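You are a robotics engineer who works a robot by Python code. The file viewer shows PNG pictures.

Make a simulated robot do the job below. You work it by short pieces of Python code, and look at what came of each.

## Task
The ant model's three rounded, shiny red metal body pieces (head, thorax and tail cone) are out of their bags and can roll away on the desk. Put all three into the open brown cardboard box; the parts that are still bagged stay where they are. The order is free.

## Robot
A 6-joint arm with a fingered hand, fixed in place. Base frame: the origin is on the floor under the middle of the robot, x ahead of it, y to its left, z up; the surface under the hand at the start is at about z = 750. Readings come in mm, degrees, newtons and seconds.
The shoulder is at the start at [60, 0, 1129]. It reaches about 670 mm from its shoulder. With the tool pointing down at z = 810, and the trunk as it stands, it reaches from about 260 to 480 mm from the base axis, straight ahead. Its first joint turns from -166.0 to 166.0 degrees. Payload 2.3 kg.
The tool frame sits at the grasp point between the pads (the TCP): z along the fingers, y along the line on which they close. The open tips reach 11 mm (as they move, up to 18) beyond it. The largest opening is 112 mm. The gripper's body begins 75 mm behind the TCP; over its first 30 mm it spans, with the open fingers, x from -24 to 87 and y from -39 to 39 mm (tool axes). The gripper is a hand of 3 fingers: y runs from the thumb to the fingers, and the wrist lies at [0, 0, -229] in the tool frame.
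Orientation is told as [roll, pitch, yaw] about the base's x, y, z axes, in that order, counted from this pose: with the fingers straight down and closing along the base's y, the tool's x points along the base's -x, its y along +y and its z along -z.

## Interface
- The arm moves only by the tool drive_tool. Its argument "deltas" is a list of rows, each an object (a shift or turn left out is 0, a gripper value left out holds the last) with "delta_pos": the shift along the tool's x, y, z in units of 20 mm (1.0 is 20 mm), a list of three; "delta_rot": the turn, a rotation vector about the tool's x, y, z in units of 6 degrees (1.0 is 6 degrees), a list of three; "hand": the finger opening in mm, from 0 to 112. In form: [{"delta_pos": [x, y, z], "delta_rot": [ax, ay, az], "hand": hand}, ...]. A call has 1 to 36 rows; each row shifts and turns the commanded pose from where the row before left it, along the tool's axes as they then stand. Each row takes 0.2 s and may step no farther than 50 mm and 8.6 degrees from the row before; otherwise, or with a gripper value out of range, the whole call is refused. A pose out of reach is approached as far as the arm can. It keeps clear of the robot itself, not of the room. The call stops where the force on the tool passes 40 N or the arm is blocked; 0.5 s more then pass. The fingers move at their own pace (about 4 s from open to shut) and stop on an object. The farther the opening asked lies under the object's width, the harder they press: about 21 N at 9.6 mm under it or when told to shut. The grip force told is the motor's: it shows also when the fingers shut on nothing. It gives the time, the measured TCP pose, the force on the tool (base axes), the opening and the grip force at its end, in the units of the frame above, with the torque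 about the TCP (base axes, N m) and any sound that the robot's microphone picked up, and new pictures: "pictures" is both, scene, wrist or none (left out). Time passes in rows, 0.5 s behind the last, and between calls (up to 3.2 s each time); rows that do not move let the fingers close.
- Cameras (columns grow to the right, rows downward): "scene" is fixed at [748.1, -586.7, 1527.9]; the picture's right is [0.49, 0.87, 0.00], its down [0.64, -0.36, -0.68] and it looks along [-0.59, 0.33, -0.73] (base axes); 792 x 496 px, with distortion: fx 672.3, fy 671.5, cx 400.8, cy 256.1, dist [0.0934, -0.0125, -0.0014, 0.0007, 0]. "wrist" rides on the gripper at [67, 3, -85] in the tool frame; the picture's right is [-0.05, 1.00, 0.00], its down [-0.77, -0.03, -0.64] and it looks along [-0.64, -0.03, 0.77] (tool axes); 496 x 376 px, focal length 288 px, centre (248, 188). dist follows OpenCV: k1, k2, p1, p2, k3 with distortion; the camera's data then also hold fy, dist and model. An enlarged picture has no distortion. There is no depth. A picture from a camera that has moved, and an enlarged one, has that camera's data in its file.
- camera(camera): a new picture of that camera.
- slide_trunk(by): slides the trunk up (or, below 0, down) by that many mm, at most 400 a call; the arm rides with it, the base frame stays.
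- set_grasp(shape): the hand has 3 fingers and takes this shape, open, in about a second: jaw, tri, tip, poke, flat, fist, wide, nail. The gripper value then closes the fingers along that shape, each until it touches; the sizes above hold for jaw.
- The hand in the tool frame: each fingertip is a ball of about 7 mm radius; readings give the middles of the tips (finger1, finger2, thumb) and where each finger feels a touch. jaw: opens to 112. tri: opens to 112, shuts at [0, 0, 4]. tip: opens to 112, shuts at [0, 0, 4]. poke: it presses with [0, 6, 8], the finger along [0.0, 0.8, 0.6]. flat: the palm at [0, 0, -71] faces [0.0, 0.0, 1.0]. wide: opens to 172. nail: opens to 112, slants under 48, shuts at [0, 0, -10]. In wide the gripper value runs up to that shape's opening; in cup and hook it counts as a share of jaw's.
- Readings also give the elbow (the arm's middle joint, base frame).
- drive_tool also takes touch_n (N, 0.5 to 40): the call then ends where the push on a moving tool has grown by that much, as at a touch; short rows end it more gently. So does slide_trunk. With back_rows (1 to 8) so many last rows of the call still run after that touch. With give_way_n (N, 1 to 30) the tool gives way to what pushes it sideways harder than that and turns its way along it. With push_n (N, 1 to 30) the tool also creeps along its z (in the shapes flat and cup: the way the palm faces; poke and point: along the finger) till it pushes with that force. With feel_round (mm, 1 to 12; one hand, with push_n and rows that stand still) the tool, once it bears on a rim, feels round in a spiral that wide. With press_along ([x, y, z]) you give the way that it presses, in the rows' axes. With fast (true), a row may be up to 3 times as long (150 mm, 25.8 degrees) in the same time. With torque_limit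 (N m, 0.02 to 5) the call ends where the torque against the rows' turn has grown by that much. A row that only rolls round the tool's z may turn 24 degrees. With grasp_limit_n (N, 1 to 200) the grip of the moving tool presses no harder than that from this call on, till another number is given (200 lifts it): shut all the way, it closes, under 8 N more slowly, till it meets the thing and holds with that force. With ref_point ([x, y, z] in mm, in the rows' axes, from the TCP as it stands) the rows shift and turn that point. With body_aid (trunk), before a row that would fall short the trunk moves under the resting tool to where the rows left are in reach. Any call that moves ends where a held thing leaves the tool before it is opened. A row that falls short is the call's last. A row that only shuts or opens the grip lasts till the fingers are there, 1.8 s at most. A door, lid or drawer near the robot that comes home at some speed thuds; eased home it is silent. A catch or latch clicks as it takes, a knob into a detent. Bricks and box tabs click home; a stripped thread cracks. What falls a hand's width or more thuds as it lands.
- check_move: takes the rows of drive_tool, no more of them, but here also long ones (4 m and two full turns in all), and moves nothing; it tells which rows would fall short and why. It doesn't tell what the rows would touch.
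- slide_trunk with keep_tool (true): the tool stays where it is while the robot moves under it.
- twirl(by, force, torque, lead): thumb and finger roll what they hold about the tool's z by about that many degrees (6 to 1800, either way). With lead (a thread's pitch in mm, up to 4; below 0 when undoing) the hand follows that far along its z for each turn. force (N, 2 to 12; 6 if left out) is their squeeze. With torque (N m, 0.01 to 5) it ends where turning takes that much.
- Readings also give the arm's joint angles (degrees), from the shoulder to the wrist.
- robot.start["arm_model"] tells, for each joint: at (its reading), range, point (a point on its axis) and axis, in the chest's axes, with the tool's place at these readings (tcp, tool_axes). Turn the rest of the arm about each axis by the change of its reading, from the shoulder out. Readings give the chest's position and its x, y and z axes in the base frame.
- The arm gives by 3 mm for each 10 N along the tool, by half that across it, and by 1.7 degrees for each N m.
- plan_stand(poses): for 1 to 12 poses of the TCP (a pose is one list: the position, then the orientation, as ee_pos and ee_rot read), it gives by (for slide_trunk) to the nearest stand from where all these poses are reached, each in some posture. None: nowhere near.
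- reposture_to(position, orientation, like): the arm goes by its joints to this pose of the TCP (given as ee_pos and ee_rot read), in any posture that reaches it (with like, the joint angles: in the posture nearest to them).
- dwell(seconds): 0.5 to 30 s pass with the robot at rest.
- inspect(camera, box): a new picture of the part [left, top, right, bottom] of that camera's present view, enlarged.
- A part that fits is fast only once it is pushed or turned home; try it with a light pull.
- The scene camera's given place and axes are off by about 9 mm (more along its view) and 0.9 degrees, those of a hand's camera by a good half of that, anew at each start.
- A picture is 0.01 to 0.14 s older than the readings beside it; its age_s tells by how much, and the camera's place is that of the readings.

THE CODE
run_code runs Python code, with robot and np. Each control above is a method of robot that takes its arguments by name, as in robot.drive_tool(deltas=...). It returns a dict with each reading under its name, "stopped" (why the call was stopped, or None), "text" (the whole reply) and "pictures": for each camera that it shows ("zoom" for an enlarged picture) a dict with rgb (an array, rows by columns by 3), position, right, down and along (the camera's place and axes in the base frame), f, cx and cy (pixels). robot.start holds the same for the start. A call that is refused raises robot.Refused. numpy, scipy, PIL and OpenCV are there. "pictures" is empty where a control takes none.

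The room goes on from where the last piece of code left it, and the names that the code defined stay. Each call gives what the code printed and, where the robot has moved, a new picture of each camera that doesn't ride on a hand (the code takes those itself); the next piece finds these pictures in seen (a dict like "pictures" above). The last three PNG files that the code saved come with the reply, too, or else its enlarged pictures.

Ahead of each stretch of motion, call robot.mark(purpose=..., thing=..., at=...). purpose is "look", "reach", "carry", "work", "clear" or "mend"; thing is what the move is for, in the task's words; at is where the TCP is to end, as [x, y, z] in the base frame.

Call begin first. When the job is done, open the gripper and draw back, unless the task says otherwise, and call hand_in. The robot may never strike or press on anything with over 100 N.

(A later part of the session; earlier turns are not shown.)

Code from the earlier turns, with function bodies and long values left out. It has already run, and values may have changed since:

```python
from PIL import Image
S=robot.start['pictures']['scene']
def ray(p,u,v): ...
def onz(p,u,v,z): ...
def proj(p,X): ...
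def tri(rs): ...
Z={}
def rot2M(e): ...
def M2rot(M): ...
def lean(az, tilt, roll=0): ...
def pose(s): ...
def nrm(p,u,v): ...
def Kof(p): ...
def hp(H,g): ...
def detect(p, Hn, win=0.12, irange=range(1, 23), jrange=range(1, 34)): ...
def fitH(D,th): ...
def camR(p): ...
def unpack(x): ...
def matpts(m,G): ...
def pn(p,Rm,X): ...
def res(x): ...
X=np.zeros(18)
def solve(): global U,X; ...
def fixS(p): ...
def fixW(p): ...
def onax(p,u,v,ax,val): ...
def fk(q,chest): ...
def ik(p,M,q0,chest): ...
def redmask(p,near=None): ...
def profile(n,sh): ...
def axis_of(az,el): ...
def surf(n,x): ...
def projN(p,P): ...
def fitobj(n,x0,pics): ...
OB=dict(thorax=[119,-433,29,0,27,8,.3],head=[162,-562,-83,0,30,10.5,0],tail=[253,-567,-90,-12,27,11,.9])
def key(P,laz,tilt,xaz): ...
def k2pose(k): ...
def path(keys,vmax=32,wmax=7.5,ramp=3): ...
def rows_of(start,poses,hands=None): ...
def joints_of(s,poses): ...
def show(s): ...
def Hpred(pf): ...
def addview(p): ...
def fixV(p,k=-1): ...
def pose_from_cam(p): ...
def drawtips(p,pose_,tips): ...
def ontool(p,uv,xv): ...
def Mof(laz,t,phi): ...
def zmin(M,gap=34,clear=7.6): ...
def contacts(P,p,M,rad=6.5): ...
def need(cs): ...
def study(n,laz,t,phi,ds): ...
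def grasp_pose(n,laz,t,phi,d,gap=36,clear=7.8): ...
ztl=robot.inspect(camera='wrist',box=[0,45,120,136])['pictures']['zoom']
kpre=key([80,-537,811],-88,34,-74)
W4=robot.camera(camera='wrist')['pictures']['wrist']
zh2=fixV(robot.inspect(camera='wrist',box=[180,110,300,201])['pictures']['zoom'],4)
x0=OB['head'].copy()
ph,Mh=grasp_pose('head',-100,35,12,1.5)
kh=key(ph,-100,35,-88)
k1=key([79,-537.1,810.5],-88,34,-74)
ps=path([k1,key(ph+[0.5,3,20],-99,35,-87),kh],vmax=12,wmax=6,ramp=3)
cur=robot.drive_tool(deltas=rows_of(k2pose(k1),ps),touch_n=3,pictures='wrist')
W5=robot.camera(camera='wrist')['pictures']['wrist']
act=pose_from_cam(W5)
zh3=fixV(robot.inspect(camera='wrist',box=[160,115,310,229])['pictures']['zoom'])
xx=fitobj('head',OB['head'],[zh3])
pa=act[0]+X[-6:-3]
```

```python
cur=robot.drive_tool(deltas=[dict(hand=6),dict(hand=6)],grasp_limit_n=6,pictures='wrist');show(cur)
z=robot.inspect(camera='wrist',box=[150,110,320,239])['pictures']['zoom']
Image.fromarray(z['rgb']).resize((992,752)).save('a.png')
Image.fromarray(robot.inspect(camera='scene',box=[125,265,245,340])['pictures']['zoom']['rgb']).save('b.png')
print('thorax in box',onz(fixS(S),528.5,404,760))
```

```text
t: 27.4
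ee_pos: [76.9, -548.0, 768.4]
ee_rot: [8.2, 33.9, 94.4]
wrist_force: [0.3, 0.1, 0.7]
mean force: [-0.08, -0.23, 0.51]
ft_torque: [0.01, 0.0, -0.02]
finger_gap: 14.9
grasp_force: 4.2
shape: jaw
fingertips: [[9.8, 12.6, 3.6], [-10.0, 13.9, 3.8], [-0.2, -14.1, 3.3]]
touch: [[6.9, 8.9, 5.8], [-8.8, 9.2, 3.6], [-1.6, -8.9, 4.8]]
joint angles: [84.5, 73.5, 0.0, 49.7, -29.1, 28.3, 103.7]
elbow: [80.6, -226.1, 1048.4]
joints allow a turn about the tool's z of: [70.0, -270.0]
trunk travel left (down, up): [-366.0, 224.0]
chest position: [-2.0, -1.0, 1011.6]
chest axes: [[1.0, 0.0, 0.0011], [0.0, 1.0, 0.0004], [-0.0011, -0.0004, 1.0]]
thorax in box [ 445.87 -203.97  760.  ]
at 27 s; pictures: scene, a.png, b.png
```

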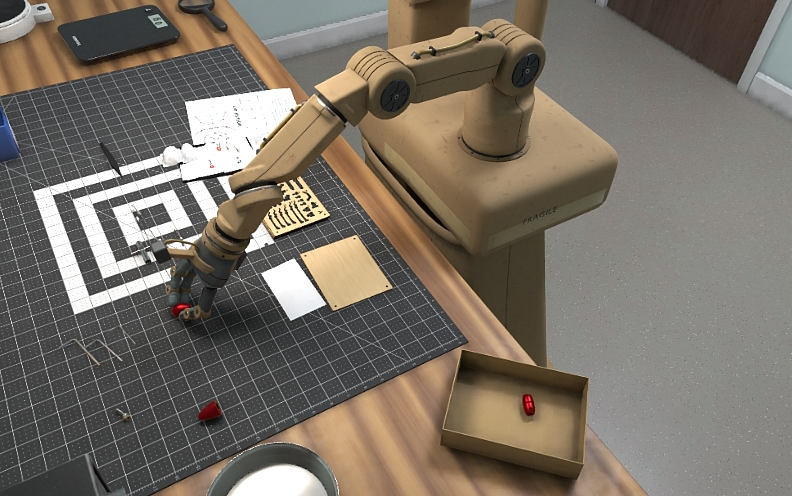

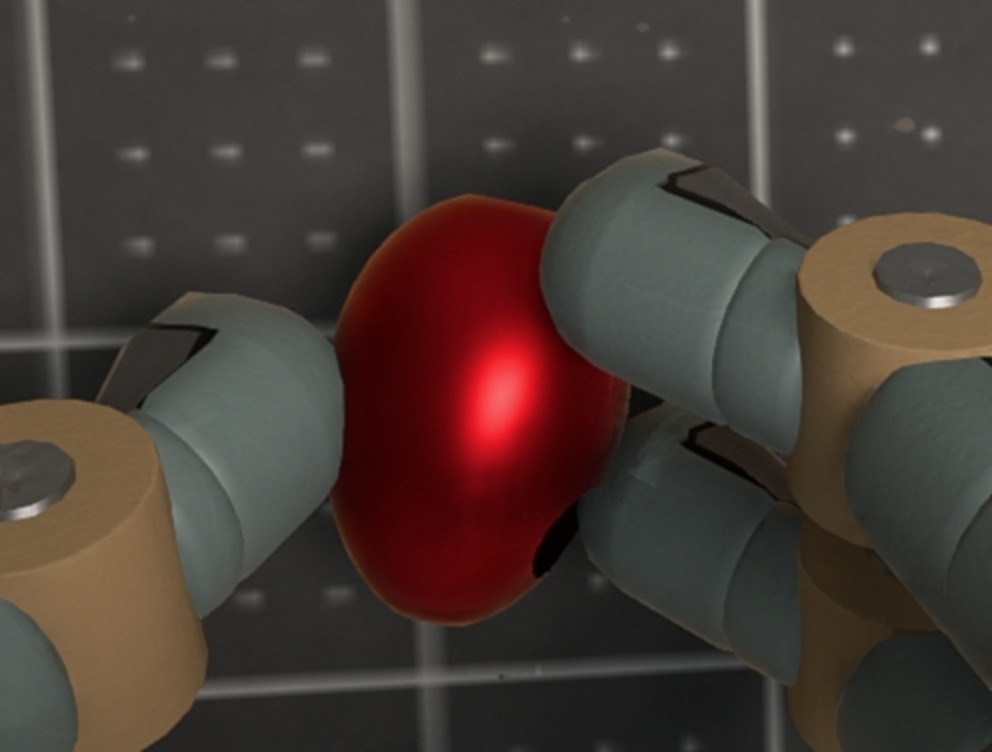

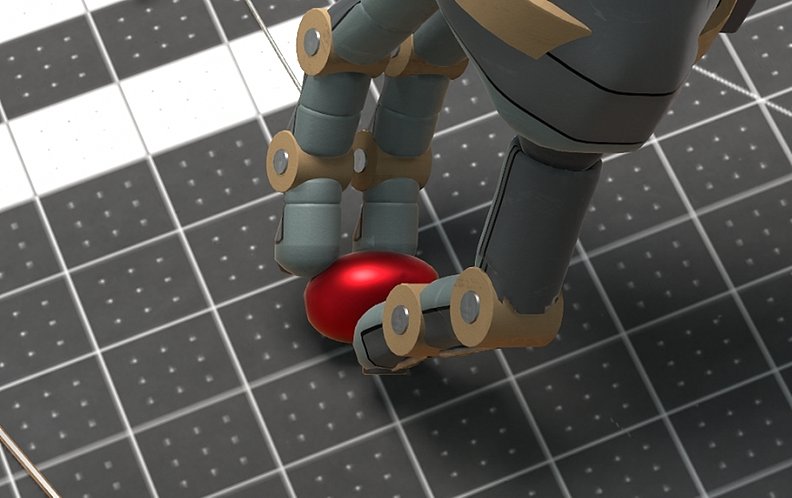

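```python
def release_z(Q,tips,M,floor=752.2,gapz=1.8):
    lo=min((Q@M.T)[:,2].min(),min((M@np.array(t))[2]-7.3 for t in tips+[[-10,23,4.2],[0,-23,3.5]]))
    return floor+gapz-lo
Q=(surf('head',xx)[0]-pa)@act[1]
Mb=k2pose(key([476,-236,0],-38,25,-31))[1];zr=release_z(Q,cur['fingertips'],Mb);print(zr)
kb=key([476,-236,zr],-38,25,-31)
keys=[kh,key(ph+[6,10,45],-96,34,-85),key([290,-440,850],-66,28,-57),key([455,-240,832],-40,24,-33),key([472,-234,797],-38,25,-31),key([476,-236,zr+3],-38,25,-31)]
ps=path(keys,vmax=32,ramp=5)+[k2pose(kb)];joints_of(cur,ps)
rows=rows_of(k2pose(kh),ps);ck=robot.check_move(deltas=rows)['text'];print(len(rows),ck)
if ck.startswith('every row'):
    robot.mark(purpose='carry',thing='red head',at=[476,-236,round(float(zr))])
    cur=robot.drive_tool(deltas=rows,grasp_limit_n=7,pictures='wrist');show(cur)
    Wc=cur['pictures']['wrist'];print(pose_from_cam(Wc)[0]);Image.fromarray(Wc['rgb']).resize((992,752)).save('a.png')
    Image.fromarray(robot.inspect(camera='scene',box=[420,330,620,490])['pictures']['zoom']['rgb']).save('b.png')
    Z['tail2']=robot.inspect(camera='scene',box=[170,386,250,436])['pictures']['zoom'];Image.fromarray(Z['tail2']['rgb']).save('c.png')
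```

```text
770.6430487333017
[  76. -548.  776.] [ 85.  72.   0.  52. -28.  28. 103.] 0.0 422.0
[  77. -546.  788.] [ 85.  69.   0.  54. -27.  28. 101.] 0.0 419.0
[  79. -542.  805.] [ 85.  65.   0.  58. -24.  29.  97.] 0.0 414.0
[  92. -534.  823.] [ 84.  60.   0.  62. -19.  29.  90.] 0.0 408.0
[ 120. -524.  831.] [ 82.  57.   0.  65. -16.  30.  86.] 0.0 404.0
[ 148. -514.  837.] [ 79.  55.   0.  66. -15.  31.  84.] 0.0 401.0
[ 176. -503.  841.] [ 76.  54.   0.  68. -14.  32.  82.] 0.0 399.0
[ 204. -491.  845.] [ 72.  53.   0.  69. -14.  33.  81.] 0.0 397.0
[ 231. -477.  847.] [ 69.  51.   0.  70. -14.  34.  81.] 0.0 395.0
[ 258. -462.  849.] [ 66.  50.   0.  71. -14.  35.  80.] 0.0 393.0
[ 283. -445.  850.] [ 62.  50.   0.  72. -13.  35.  80.] 0.0 391.0
[ 307. -427.  850.] [ 59.  49.   0.  73. -14.  35.  81.] 0.0 389.0
[ 331. -407.  849.] [ 55.  48.   0.  75. -14.  35.  82.] 0.0 386.0
[ 353. -386.  849.] [ 51.  47.   0.  76. -14.  35.  83.] 0.0 384.0
[ 373. -363.  848.] [ 48.  47.   0.  77. -15.  35.  84.] 0.0 382.0
[ 393. -340.  846.] [ 44.  46.   0.  78. -16.  35.  86.] 0.0 380.0
[ 411. -315.  844.] [ 40.  46.   0.  79. -16.  35.  88.] 0.0 377.0
[ 427. -290.  842.] [ 36.  46.   0.  80. -17.  35.  90.] 0.0 375.0
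[ 442. -263.  838.] [ 32.  46.   0.  81. -18.  34.  92.] 0.0 373.0
[ 457. -238.  830.] [ 28.  47.   0.  82. -18.  33.  93.] 0.0 372.0
[ 468. -234.  809.] [ 27.  51.   0.  80. -18.  29.  95.] 0.0 376.0
[ 473. -235.  792.] [ 27.  55.   0.  78. -19.  27.  97.] 0.0 380.0
[ 475. -236.  780.] [ 27.  57.   0.  76. -19.  26.  98.] 0.0 383.0
[ 476. -236.  774.] [ 27.  58.   0.  76. -19.  25.  98.] 0.0 384.0
[ 476. -236.  771.] [ 27.  59.   0.  76. -19.  25.  98.] 0.0 384.0
25 every row is in reach
fingertips at the last pose, as now bent (base frame): [[479.0, -252.0, 771.0], [463.0, -244.0, 763.0], [485.0, -224.0, 767.0]]
t: 33.5
ee_pos: [476.4, -235.2, 769.0]
ee_rot: [3.5, 24.5, 149.7]
wrist_force: [0.2, 0.4, -0.1]
ft_torque: [0.0, 0.01, 0.03]
finger_gap: 12.1
grasp_force: 4.8
shape: jaw
fingertips: [[10.3, 11.5, 4.8], [-9.5, 14.1, 4.6], [0.3, -13.2, 2.1]]
touch: [[6.4, 7.8, 7.1], [-7.5, 8.8, 5.3], [-2.4, -7.9, 5.2]]
joint angles: [27.2, 59.2, 0.0, 74.9, -19.2, 25.4, 98.3]
elbow: [248.4, -98.3, 1101.5]
joints allow a turn about the tool's z of: [70.0, -270.0]
trunk travel left (down, up): [-366.0, 224.0]
chest position: [0.1, 0.3, 1011.4]
chest axes: [[1.0, 0.0, 0.0002], [0.0, 1.0, -0.0005], [-0.0002, 0.0005, 1.0]]
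[ 478.23 -235.69  771.05]
at 33 s; pictures: scene, a.png, b.png, c.png
```

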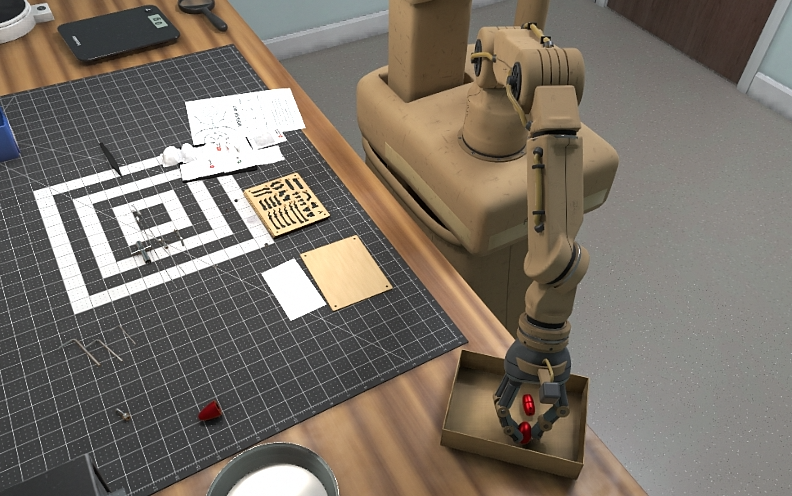

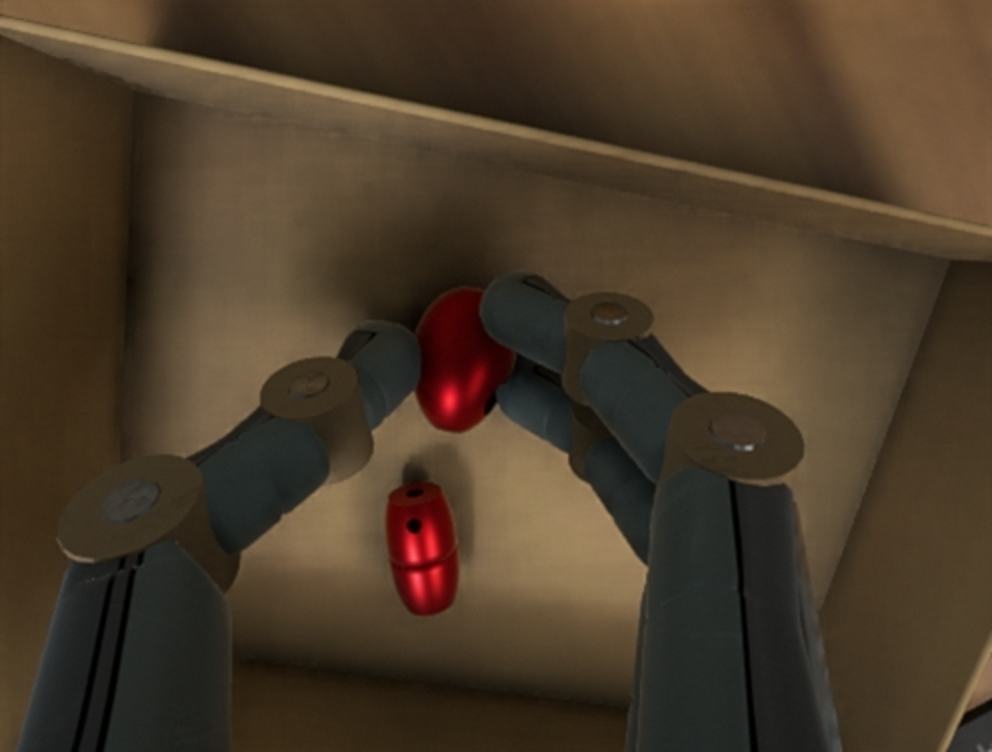

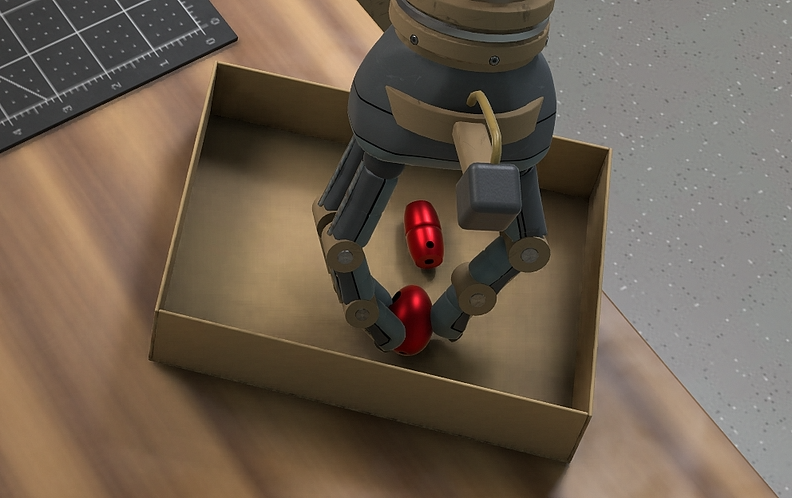

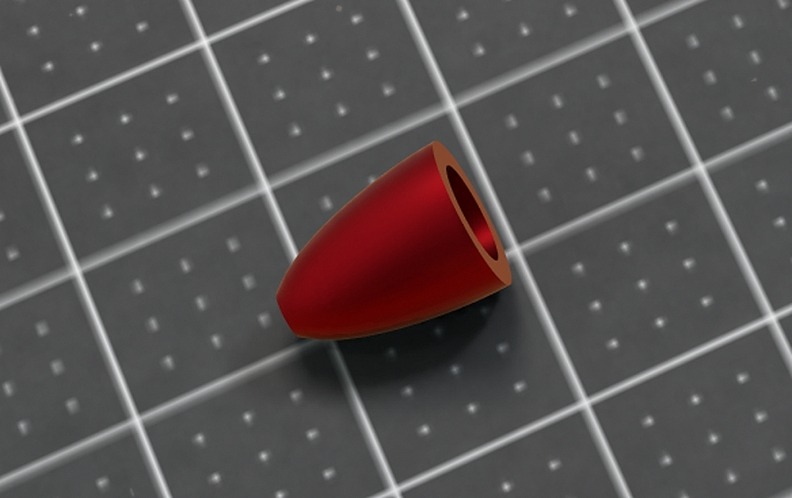

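```python
OB['tail']=fitobj('tail',OB['tail'],[fixS(Z['tail2']),fixV(ztl,3)])
for laz,t,phi,d in [(-78,48,10,-3.5),(-80,48,10,-3.5),(-82,49,10,-3.5),(-84,50,10,-3.5),(-86,51,12,-3.5),(-88,52,12,-3.5)]:
    pt,Mt=grasp_pose('tail',laz,t,phi,d)
    kt=key(pt,laz,t,laz+phi);kpre=key(pt+[-2,12,40],laz+2,t-5,laz+2+phi)
    keys=[kb,key([468,-232,815],-38,25,-31),key([440,-300,850],-45,27,-37),key([335,-490,850],-68,38,-58),kpre]
    ps=path(keys,vmax=34,ramp=4)+path([kpre,kt],vmax=12,ramp=3)
    print(laz,t,[ik(*k2pose(k),[68,84,0,40,-40,20,120],np.array([-2,-1,1011.5]))[0].round() for k in (kpre,kt)],np.linalg.norm(pt-229*Mt[:,2]-[59,-1.8,1011.5]).round(1),robot.check_move(deltas=rows_of(k2pose(kb),ps))['text'][:330],'\n')
```

```text
tail [ 254.35 -571.48  -91.99  -12.06   26.4    10.16    0.93] centre [ 254.35 -571.48  762.68] rms 0.23
tail [ 256.46 -563.95  770.56] [33. 21. 63.] [10.3, 16.5, -15.1]
-78 48 [array([ 68.,  73.,   0.,  44., -21.,  24.,  94.]), array([ 68.,  84.,   0.,  36., -37.,  16., 115.])] 436.5 every row is in reach
fingertips at the last pose, as now bent (base frame): [[250.0, -577.0, 775.0], [242.0, -566.0, 761.0], [270.0, -562.0, 766.0]] 

tail [ 256.43 -564.12  770.56] [35. 17. 61.] [10.1, 16.5, -15.0]
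-80 48 [array([ 68.,  74.,   0.,  43., -26.,  25.,  99.]), array([ 67.,  85.,   0.,  34., -41.,  19., 119.])] 437.8 every row is in reach
fingertips at the last pose, as now bent (base frame): [[249.0, -577.0, 775.0], [241.0, -565.0, 761.0], [270.0, -562.0, 766.0]] 

tail [ 256.43 -564.22  770.59] [28. 15. 62.] [9.6, 16.5, -14.9]
-82 49 [array([ 67.,  73.,   0.,  45., -32.,  24., 108.]), array([ 66.,  85.,   0.,  35., -50.,  20., 130.])] 437.5 every row is in reach
fingertips at the last pose, as now bent (base frame): [[249.0, -577.0, 775.0], [241.0, -565.0, 761.0], [270.0, -563.0, 766.0]] 

tail [ 256.43 -564.32  770.62] [31. 11. 63.] [9.1, 16.5, -14.8]
-84 50 [array([ 66.,  73.,   0.,  46., -40.,  24., 118.]), array([ 65.,  86.,   0.,  35., -58.,  21., 138.])] 437.5 every row is in reach
fingertips at the last pose, as now bent (base frame): [[248.0, -577.0, 776.0], [242.0, -565.0, 761.0], [270.0, -564.0, 766.0]] 

tail [ 256.53 -564.31  770.28] [32. 10. 62.] [9.3, 16.4, -14.8]
-86 51 [array([ 65.,  73.,   0.,  46., -47.,  24., 124.]), array([ 64.,  87.,   0.,  34., -64.,  23., 143.])] 438.1 every row is in reach
fingertips at the last pose, as now bent (base frame): [[248.0, -576.0, 776.0], [241.0, -565.0, 761.0], [270.0, -564.0, 766.0]] 

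tail [ 256.54 -564.4   770.3 ] [27. 13. 62.] [8.9, 16.4, -14.7]
-88 52 [array([ 64.,  74.,   0.,  46., -54.,  25., 132.]), array([ 63.,  88.,   0.,  32., -68.,  25., 147.])] 439.0 every row is in reach
fingertips at the last pose, as now bent (base frame): [[248.0, -576.0, 776.0], [241.0, -565.0, 761.0], [270.0, -565.0, 766.0]]
at 33 s; pictures: scene
```

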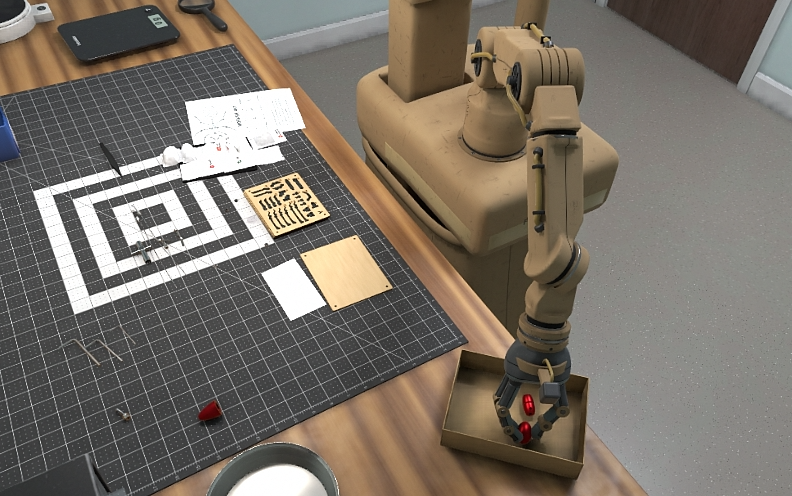

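```python
def surf_fine(x):
    s,r=profile('tail',x[4:7]);ss=np.linspace(s[0],s[-1],90);rr=np.interp(ss,s,r)
    a=axis_of(x[2],x[3]);u=np.cross(a,[0,0,1]);u/=np.linalg.norm(u);v=np.cross(a,u);th=np.linspace(0,2*np.pi,200,endpoint=False)
    c=surf('tail',x)[1]
    return (ss[:,None,None]*a+rr[:,None,None]*(np.cos(th)[None,:,None]*u+np.sin(th)[None,:,None]*v)).reshape(-1,3)+c,c
def search_tail(x,lazs,ts,phis,ds):
    P,c=surf_fine(x);out=[]
    for laz in lazs:
      for t in ts:
        for phi in phis:
          M=Mof(laz,t,phi);h=np.cross(M[:,1],[0,0,-1]);h/=np.linalg.norm(h)
          for d in ds:
            p=np.r_[c[:2],zmin(M,32,7.8)]-np.r_[4*M[:2,2],0]+h*d+[2.5,0,0]
            rc=np.linalg.norm(p-229*M[:,2]-[59,-1.8,1011.5])
            if rc>440.3 or rc<435: continue
            v=np.array([need(contacts(P,p+e,M,6.2)) for e in (0*h,h,-h,np.array([0,0,.8]))])
            out.append((v[:,0].mean()+0.4*v[:,1].mean()+0.4*v[:,2].mean(),laz,t,phi,d,rc,*v[0],*v.max(0)))
    return np.array(sorted(out))
o=search_tail(OB['tail'],(-76,-80,-84,-88),(46,47,48,49,50,52),(5,10,15,20,25),(-7,-5.5,-4,-2.5,-1))
np.set_printoptions(linewidth=150);print(o[:25].round(1))
```

```text
[[ 52.3 -88.   52.   15.   -7.  436.1  26.1  11.5  52.8  28.5  11.5  56.2]
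 [ 53.  -88.   52.   10.   -7.  436.   25.5   3.9  56.7  29.4   5.7  62.2]
 [ 53.3 -88.   52.   15.   -5.5 437.5  25.6   9.   56.6  28.2  10.4  61.2]
 [ 53.7 -88.   50.   15.   -7.  439.2  29.3   8.4  51.8  30.3   9.9  54.8]
 [ 54.1 -88.   50.   10.   -7.  439.1  28.9   4.1  54.7  31.    5.3  59.6]
 [ 55.2 -88.   52.   15.   -4.  438.9  24.7   9.3  59.4  27.9  11.1  65.9]
 [ 55.6 -88.   50.   20.   -7.  439.   30.9  10.3  52.7  30.9  10.8  58.4]
 [ 55.7 -88.   52.   20.   -7.  435.8  28.3  11.   54.5  30.1  11.2  61.3]
 [ 55.8 -88.   52.   20.   -5.5 437.3  28.4  10.8  59.8  28.4  11.7  65.2]
 [ 56.1 -84.   49.   15.   -7.  436.5  29.3  13.1  49.3  31.8  13.1  54.8]
 [ 56.1 -88.   52.   10.   -5.5 437.4  29.6   7.4  61.5  29.6   8.8  66.4]
 [ 57.  -88.   52.    5.   -7.  435.9  29.6   4.1  64.   30.9   8.1  70.3]
 [ 57.  -88.   50.    5.   -7.  439.1  29.8   4.6  60.6  30.9   6.4  68.2]
 [ 57.1 -84.   48.   15.   -5.5 439.8  31.3  13.9  51.4  31.3  15.5  57.3]
 [ 57.2 -80.   48.   15.   -7.  435.1  33.5  14.6  50.2  33.5  17.7  52.4]
 [ 57.5 -84.   48.   15.   -7.  438.4  31.4  13.7  50.1  33.1  13.7  52.9]
 [ 57.6 -84.   49.   20.   -7.  436.3  32.5  15.5  52.2  32.5  15.6  57.5]
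 [ 57.8 -84.   50.   15.   -5.5 436.1  28.7  14.7  55.1  30.9  14.7  59.3]
 [ 57.8 -84.   48.   20.   -7.  438.2  33.7  15.1  52.6  33.7  15.3  55.1]
 [ 57.9 -84.   47.   10.   -7.  440.2  33.5   9.2  52.8  35.2  10.5  56.9]
 [ 57.9 -80.   46.   20.   -7.  439.2  33.3  13.3  50.5  33.3  15.9  55. ]
 [ 58.  -76.   47.   15.   -7.  435.1  32.1  14.9  48.3  33.   16.3  52.8]
 [ 58.  -88.   52.   10.   -4.  438.7  29.2   7.6  66.   29.2   8.3  75.2]
 [ 58.  -76.   47.   20.   -7.  435.1  31.   13.7  49.9  31.1  18.   54.3]
 [ 58.2 -80.   46.   15.   -7.  439.3  32.6  13.5  48.6  34.4  16.5  51.3]]
at 33 s; pictures: none, as the robot has not moved
```

```python
laz,t,phi,d=-88,51,14,-5.2
pt,Mt=grasp_pose('tail',laz,t,phi,d,gap=34)
kt=key(pt,laz,t,laz+phi);kpre=key(pt+[-1,12,40],laz+2,t-4,laz+2+phi)
keys=[kb,key([468,-232,815],-38,25,-31),key([440,-300,850],-46,27,-38),key([335,-490,850],-70,39,-58),kpre]
ps=path(keys,vmax=32,ramp=4);joints_of(cur,ps)
rows=rows_of(k2pose(kb),ps,[30]*4+[35]*(len(ps)-4))
ck=robot.check_move(deltas=rows_of(k2pose(kb),ps+path([kpre,kt],vmax=12,ramp=3)))['text'];print(ck)
if ck.startswith('every row'):
    robot.mark(purpose='clear',thing='red head',at=[476,-236,771])
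    cur=robot.drive_tool(deltas=[dict(hand=30)]);print(cur['finger_gap'],cur['stopped'],cur['wrist_force'])
    robot.mark(purpose='reach',thing='red tail cone',at=[float(a) for a in pt.round()])
    cur=robot.drive_tool(deltas=rows,pictures='wrist');show(cur)
    W6=robot.camera(camera='wrist')['pictures']['wrist'];act=pose_from_cam(W6);print(ps[-1][0],act[0],M2rot(ps[-1][1]),M2rot(act[1]))
    Image.fromarray(W6['rgb']).resize((992,752)).save('a.png');addview(W6)
```

```text
tail [ 256.52 -562.64  769.9 ] [31.  6. 58.] [10.8, 16.3, -15.1]
[ 474. -235.  778.] [ 27.  57.   0.  78. -19.  25.  98.] 0.0 380.0
[ 471. -233.  793.] [ 27.  53.   0.  80. -18.  26.  97.] 0.0 376.0
[ 468. -232.  816.] [ 27.  49.   0.  81. -18.  29.  95.] 0.0 373.0
[ 461. -252.  836.] [ 30.  47.   0.  80. -18.  33.  92.] 0.0 376.0
[ 450. -279.  847.] [ 33.  47.   0.  78. -18.  35.  90.] 0.0 380.0
[ 437. -306.  850.] [ 37.  47.   0.  76. -18.  35.  89.] 0.0 384.0
[ 426. -335.  850.] [ 40.  49.   0.  73. -18.  34.  89.] 0.0 388.0
[ 414. -363.  850.] [ 44.  51.   0.  70. -19.  34.  89.] 0.0 394.0
[ 402. -391.  850.] [ 47.  53.   0.  67. -19.  34.  89.] 0.0 400.0
[ 388. -418.  850.] [ 50.  56.   0.  63. -20.  33.  90.] 0.0 406.0
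[ 372. -444.  850.] [ 52.  58.   0.  59. -21.  33.  91.] 0.0 412.0
[ 354. -469.  850.] [ 55.  60.   0.  56. -23.  32.  92.] 0.0 417.0
[ 333. -492.  850.] [ 58.  62.   0.  53. -26.  31.  96.] 0.0 420.0
[ 311. -512.  845.] [ 60.  64.   0.  52. -30.  29. 102.] 0.0 422.0
[ 289. -529.  833.] [ 62.  67.   0.  50. -38.  26. 111.] 0.0 423.0
[ 272. -541.  822.] [ 63.  70.   0.  49. -45.  25. 121.] 0.0 425.0
[ 261. -548.  814.] [ 64.  72.   0.  48. -51.  24. 128.] 0.0 426.0
[ 256. -551.  810.] [ 64.  73.   0.  47. -54.  24. 131.] 0.0 427.0
every row is in reach
fingertips at the last pose, as now bent (base frame): [[248.0, -574.0, 776.0], [241.0, -563.0, 761.0], [270.0, -562.0, 765.0]]
28.6 None [-0.4, 0.1, -0.7]
t: 39.0
ee_pos: [256.7, -549.6, 807.2]
ee_rot: [14.5, 45.3, 114.3]
wrist_force: [-0.3, -1.4, 0.9]
ft_torque: [0.0, 0.0, -0.01]
finger_gap: 33.3
grasp_force: 0.0
shape: jaw
fingertips: [[9.9, 23.7, 4.8], [-10.2, 23.5, 5.0], [-0.2, -25.2, 4.2]]
joint angles: [64.4, 74.1, 0.0, 46.3, -53.7, 24.4, 130.4]
elbow: [157.9, -205.2, 1045.3]
joints allow a turn about the tool's z of: [40.0, -300.0]
trunk travel left (down, up): [-366.0, 224.0]
chest position: [-1.0, -0.8, 1010.1]
chest axes: [[1.0, 0.0, 0.0007], [0.0, 1.0, 0.0003], [-0.0007, -0.0003, 1.0]]
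[ 255.52 -550.64  809.9 ] [ 256.93 -550.44  808.48] [ 14.54  45.2  114.08] [ 14.59  45.33 114.31]
grid pts 47 0.14289303865003872
cost 141.7261624012948 
scene [ 14.98 -17.89   7.42   0.94   1.73  -0.22] [0.78 0.85 0.77 0.01 0.05 0.05] 
wrist [ 7.01 -1.06  3.53  0.46  0.44 -0.28] [0.22 0.29 0.52 0.04 0.04 0.06] 
mat [ 307.64 -224.81  753.63   -0.09   25.44   25.44] [0.36 0.33 0.64 0.06 0.03 0.03]
[[ 0.27  0.04  0.11 -0.07 -0.   -0.03]
 [ 0.38  0.22  0.09  0.02  0.11  0.  ]
 [-0.3   0.11  0.45 -0.01  0.1   0.01]
 [-0.37  0.24  0.43 -0.01  0.    0.07]
 [ 0.15 -0.2  -1.33  0.08 -0.05 -0.07]
 [ 0.61 -0.26  0.05 -0.01 -0.08  0.01]
 [-0.96 -0.19  0.18  0.01 -0.04  0.01]]
at 39 s; pictures: scene, a.png
```

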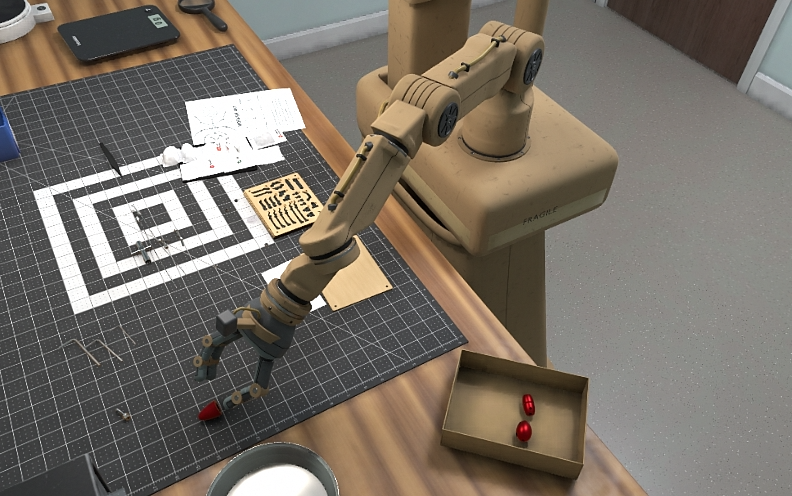

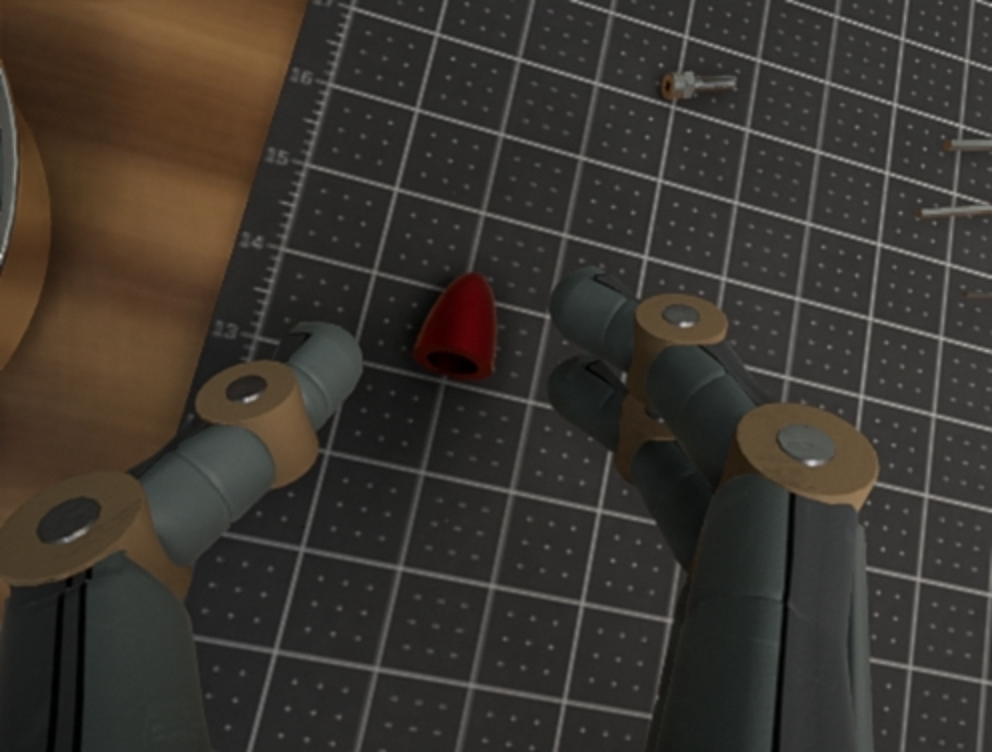

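```python
zt2=fixV(robot.inspect(camera='wrist',box=[170,115,290,206])['pictures']['zoom'])
fitobj('tail',OB['tail'],[zt2])
OB['tail']=fitobj('tail',OB['tail'],[fixS(Z['tail2']),zt2])
pt,Mt=grasp_pose('tail',laz,t,phi,d,gap=34,clear=8.0);kt=key(pt,laz,t,laz+phi)
pa=act[0]+X[-6:-3];print(pa)
k1=key(pa,*kpre[3:]);ps=path([k1,key(pt+[0,3,18],laz,t-1,laz+phi),kt],vmax=12,ramp=3)
rows=rows_of(k2pose(k1),ps);ck=robot.check_move(deltas=rows)['text'];print(ck)
if ck.startswith('every row') and np.linalg.norm(pt[:2]-[256.5,-562.6])<4:
    cur=robot.drive_tool(deltas=rows,touch_n=3,pictures='wrist');show(cur)
    W7=robot.camera(camera='wrist')['pictures']['wrist'];act=pose_from_cam(W7);print(ps[-1][0],act[0],M2rot(ps[-1][1]),M2rot(act[1]))
    Image.fromarray(W7['rgb']).resize((992,752)).save('a.png');addview(W7)
    zt3=fixV(robot.inspect(camera='wrist',box=[160,115,310,229])['pictures']['zoom'])
    xx=fitobj('tail',OB['tail'],[zt3]);pa=act[0]+X[-6:-3];print(pa,'tail in tool',act[1].T@(surf('tail',xx)[1]-pa),'planned',Mt.T@(surf('tail',OB['tail'])[1]-pt))
    cs=contacts(surf_fine(xx)[0],pa,act[1]);print(cs,need(cs))
    Image.fromarray(robot.inspect(camera='scene',box=[155,365,275,440])['pictures']['zoom']['rgb']).save('b.png')
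```

```text
tail [ 254.52 -571.72  -92.31  -11.23   26.53   10.39    0.95] centre [ 254.52 -571.72  762.35] rms 0.06
tail [ 254.75 -571.86  -91.82  -12.09   26.52   10.25    0.94] centre [ 254.75 -571.86  762.2 ] rms 0.21
tail [ 256.92 -563.02  769.56] [32.  6. 59.] [10.7, 16.4, -15.2]
[ 255.96 -550.64  808.66]
every row is in reach
fingertips at the last pose, as now bent (base frame): [[237.0, -577.0, 779.0], [232.0, -565.0, 764.0], [281.0, -561.0, 763.0]]
t: 41.1
ee_pos: [259.1, -563.6, 769.7]
ee_rot: [16.7, 48.5, 113.7]
wrist_force: [-0.3, 0.1, -0.7]
ft_torque: [0.0, -0.02, -0.01]
finger_gap: 33.3
grasp_force: 0.0
shape: jaw
fingertips: [[9.9, 23.7, 4.8], [-10.2, 23.5, 5.0], [-0.2, -25.2, 4.2]]
joint angles: [63.4, 90.4, 0.0, 25.3, -57.9, 28.7, 132.6]
elbow: [162.5, -202.9, 978.3]
joints allow a turn about the tool's z of: [50.0, -310.0]
trunk travel left (down, up): [-366.0, 224.0]
chest position: [-1.0, -0.8, 1010.2]
chest axes: [[1.0, 0.0, 0.0006], [0.0, 1.0, 0.0003], [-0.0006, -0.0003, 1.0]]
[ 256.92 -563.02  769.56] [ 257.91 -563.68  771.51] [ 16.63  48.94 113.61] [ 16.79  48.71 113.76]
grid pts 27 0.19320939698881903
cost 161.1622141136796 
scene [ 14.56 -17.56   7.22   0.93   1.72  -0.23] [0.71 0.79 0.74 0.01 0.04 0.04] 
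wrist [ 6.88 -0.96  3.41  0.45  0.46 -0.27] [0.2  0.27 0.51 0.04 0.04 0.06] 
mat [ 307.46 -224.8   753.87   -0.08   25.42   25.42] [0.33 0.32 0.6  0.06 0.03 0.03]
[[ 0.2   0.03  0.09 -0.05 -0.   -0.03]
 [ 0.39  0.18  0.09  0.03  0.11 -0.01]
 [-0.28  0.07  0.48  0.    0.09 -0.01]
 [-0.46  0.25  0.46 -0.01 -0.01  0.05]
 [ 0.11 -0.18 -1.31  0.09 -0.06 -0.09]
 [ 0.56 -0.22  0.09 -0.01 -0.08 -0.01]
 [-1.14 -0.16  0.22  0.02 -0.06 -0.01]
 [ 0.46  0.01 -0.17 -0.08  0.05  0.12]]
tail [ 254.54 -571.87  -92.13  -10.92   27.19   10.41    0.99] centre [ 254.54 -571.87  762.56] rms 0.08
[ 258.36 -563.67  771.34] tail in tool [-2.67  3.54 11.81] planned [-0.62  2.4  11.29]
[(array([10.  ,  8.25,  4.2 ]), array([4.19, 6.19, 6.26]), array([-0.89, -0.32,  0.32])), (array([-10.  ,  18.21,   4.2 ]), array([-8.73, 11.83,  4.26]), array([ 0.2 , -0.98,  0.01])), (array([  0.  , -13.46,   3.5 ]), array([-2.88, -7.64,  3.29]), array([-0.44,  0.9 , -0.03]))] (np.float64(31.28322778034939), np.float64(10.652120874963243), np.float64(71.56507289740446))
at 41 s; pictures: scene, a.png, b.png
```

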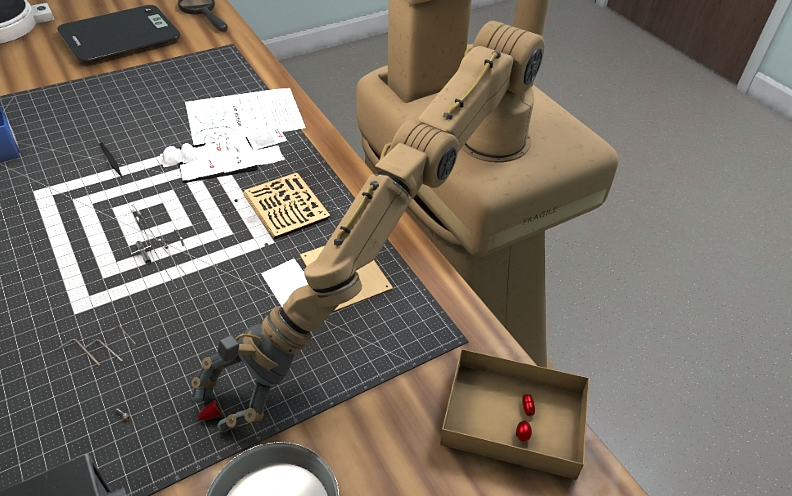

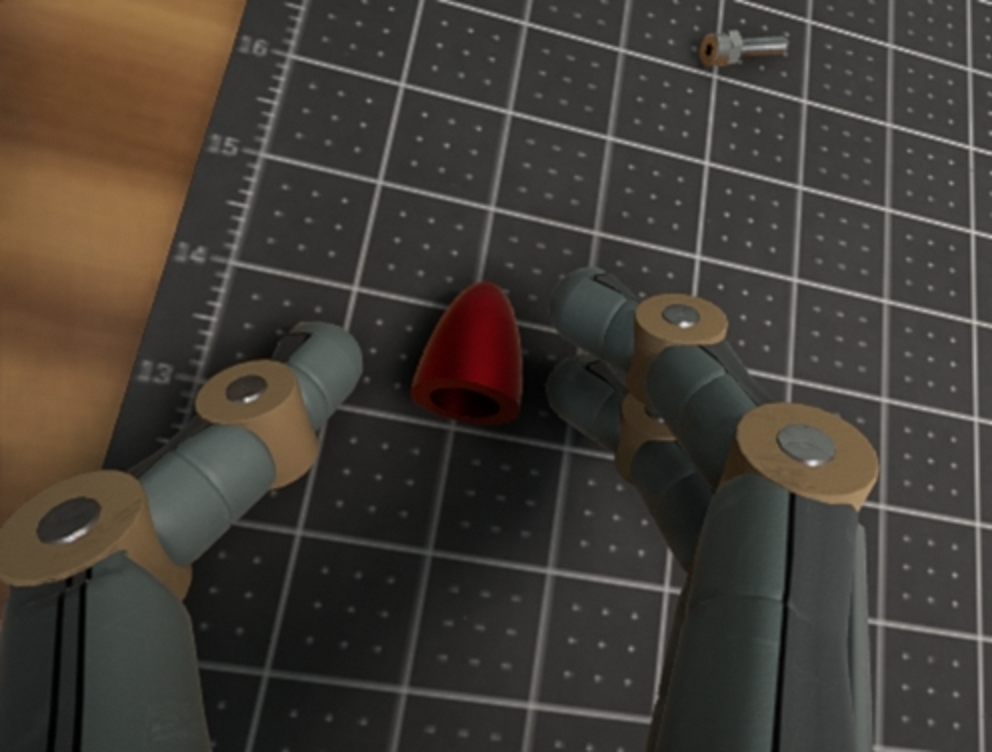

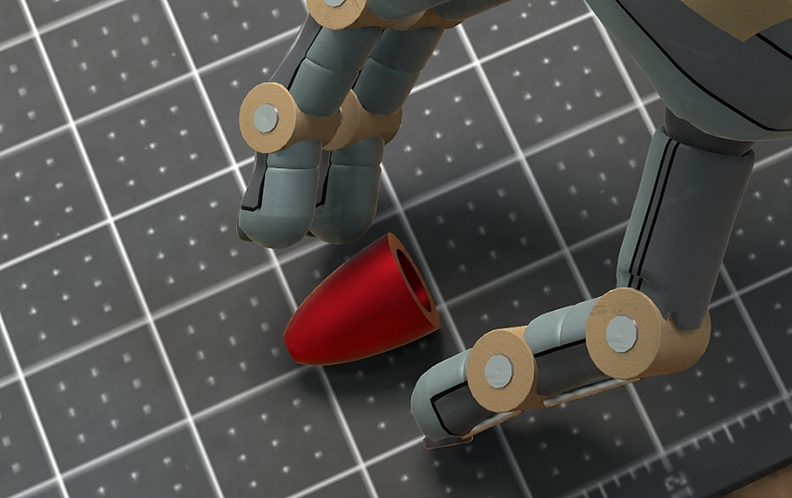

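```python
dl=np.array([-1.8,0.4,-1.6])
cur=robot.drive_tool(deltas=[dict(delta_pos=[float(a) for a in Mt.T@dl/20],hand=28),dict(hand=6),dict(hand=6)],grasp_limit_n=5,pictures='wrist');show(cur)
W8=robot.camera(camera='wrist')['pictures']['wrist'];act=pose_from_cam(W8);print(act[0])
z=robot.inspect(camera='wrist',box=[150,110,320,239])['pictures']['zoom']
Image.fromarray(z['rgb']).resize((992,752)).save('a.png')
Image.fromarray(robot.inspect(camera='scene',box=[155,365,275,440])['pictures']['zoom']['rgb']).save('b.png')
```

```text
t: 42.4
ee_pos: [254.9, -563.2, 767.9]
ee_rot: [16.7, 48.5, 113.7]
wrist_force: [-0.6, -1.3, 1.9]
mean force: [-0.52, -0.42, 2.58]
ft_torque: [-0.02, 0.03, -0.01]
finger_gap: 9.8
grasp_force: 5.2
shape: jaw
fingertips: [[9.5, 10.7, 4.0], [-10.0, 16.5, 4.9], [0.0, -13.7, 4.5]]
touch: [[5.3, 7.5, 5.1], [-8.9, 12.9, 6.7], [-1.1, -8.2, 3.7]]
joint angles: [63.7, 89.7, 0.0, 27.3, -59.7, 27.5, 135.1]
elbow: [160.0, -204.4, 982.0]
joints allow a turn about the tool's z of: [50.0, -310.0]
trunk travel left (down, up): [-366.0, 224.0]
chest position: [-1.2, -0.6, 1010.2]
chest axes: [[1.0, 0.0, 0.0009], [0.0, 1.0, 0.0], [-0.0009, 0.0, 1.0]]
[ 255.49 -562.99  770.83]
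at 42 s; pictures: scene, a.png, b.png
```

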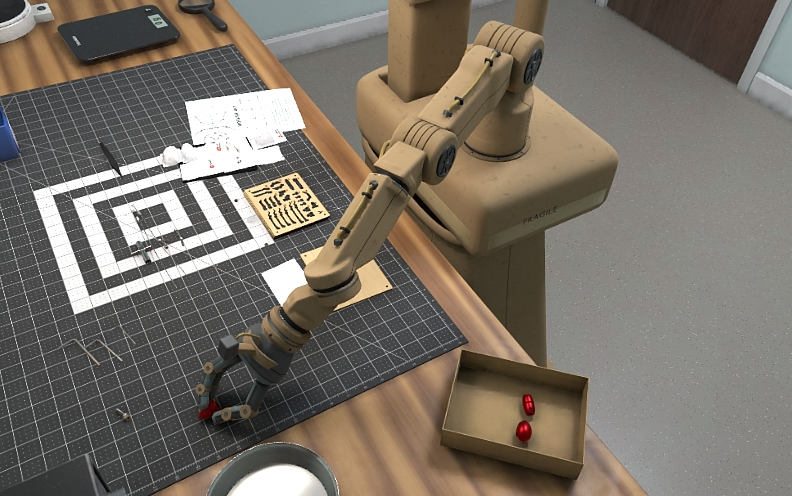

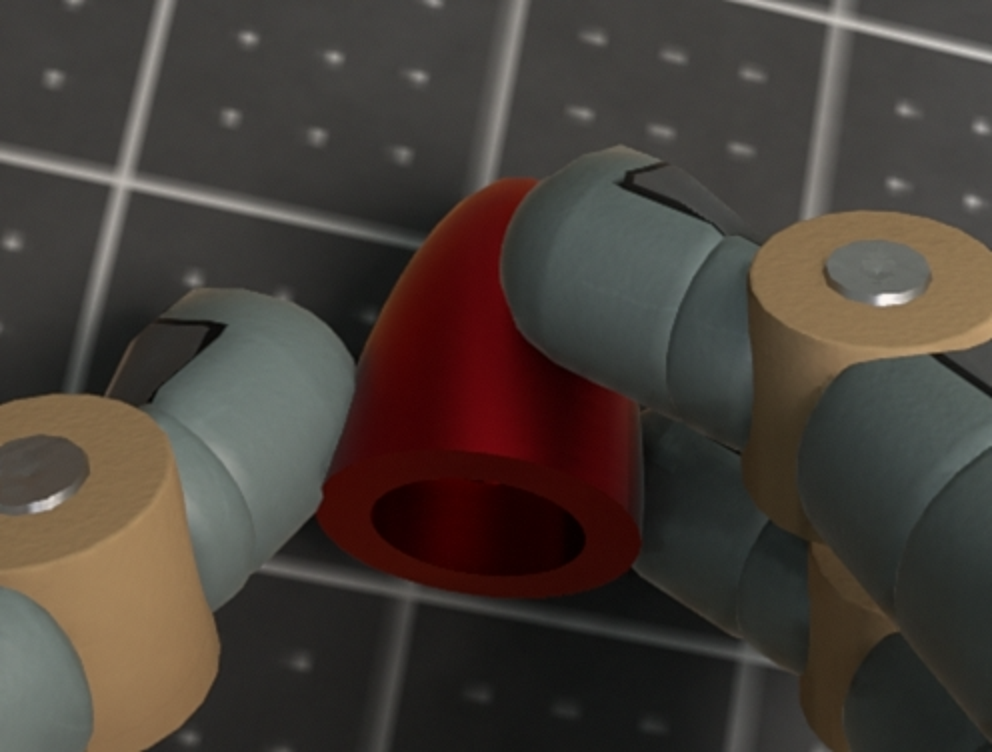

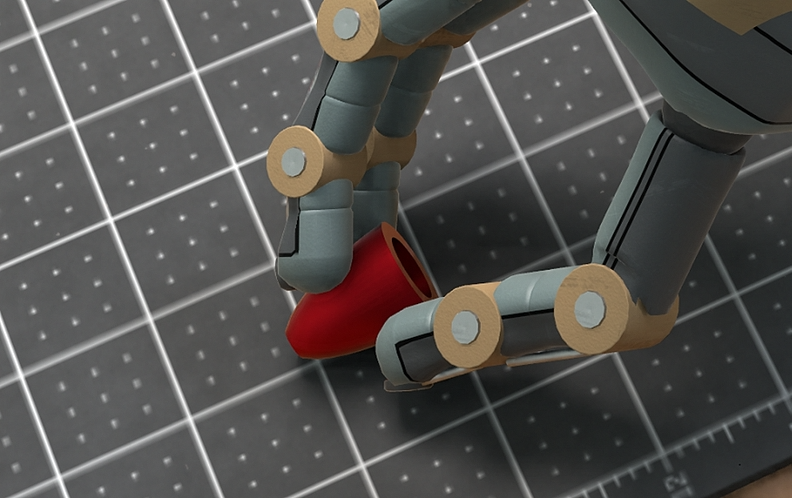

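```python
k1=key([255.7,-563,769.3],laz,t,laz+phi);k2=key([256.5,-557,792],laz+1,t-2,laz+1+phi)
ps=path([k1,k2],vmax=8,ramp=2)
robot.mark(purpose='carry',thing='red tail cone',at=[437,-254,775])
cur=robot.drive_tool(deltas=rows_of(k2pose(k1),ps),pictures='wrist');show(cur)
W8=robot.camera(camera='wrist')['pictures']['wrist'];act=pose_from_cam(W8);print(act[0])
z=robot.inspect(camera='wrist',box=[150,110,320,239])['pictures']['zoom']
Image.fromarray(z['rgb']).resize((992,752)).save('a.png')
zs=robot.inspect(camera='scene',box=[155,355,275,430])['pictures']['zoom'];Image.fromarray(zs['rgb']).save('b.png')
```

```text
t: 43.7
ee_pos: [255.2, -556.6, 790.8]
ee_rot: [15.9, 46.8, 114.1]
wrist_force: [-0.3, -0.2, -0.1]
ft_torque: [0.01, 0.01, -0.04]
finger_gap: 10.1
grasp_force: 2.9
shape: jaw
fingertips: [[10.4, 10.2, 4.9], [-9.7, 15.6, 6.0], [0.0, -13.7, 4.5]]
touch: [[4.8, 8.1, 4.8], [-6.8, 11.2, 5.5], [-0.8, -8.0, 3.8]]
joint angles: [63.9, 79.7, 0.0, 40.6, -60.2, 25.1, 136.9]
elbow: [163.2, -205.9, 1022.5]
joints allow a turn about the tool's z of: [30.0, -310.0]
trunk travel left (down, up): [-366.0, 224.0]
chest position: [-1.0, -0.8, 1010.1]
chest axes: [[1.0, 0.0, 0.0007], [0.0, 1.0, 0.0003], [-0.0007, -0.0003, 1.0]]
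[ 254.95 -557.17  792.12]
at 44 s; pictures: scene, a.png, b.png
```

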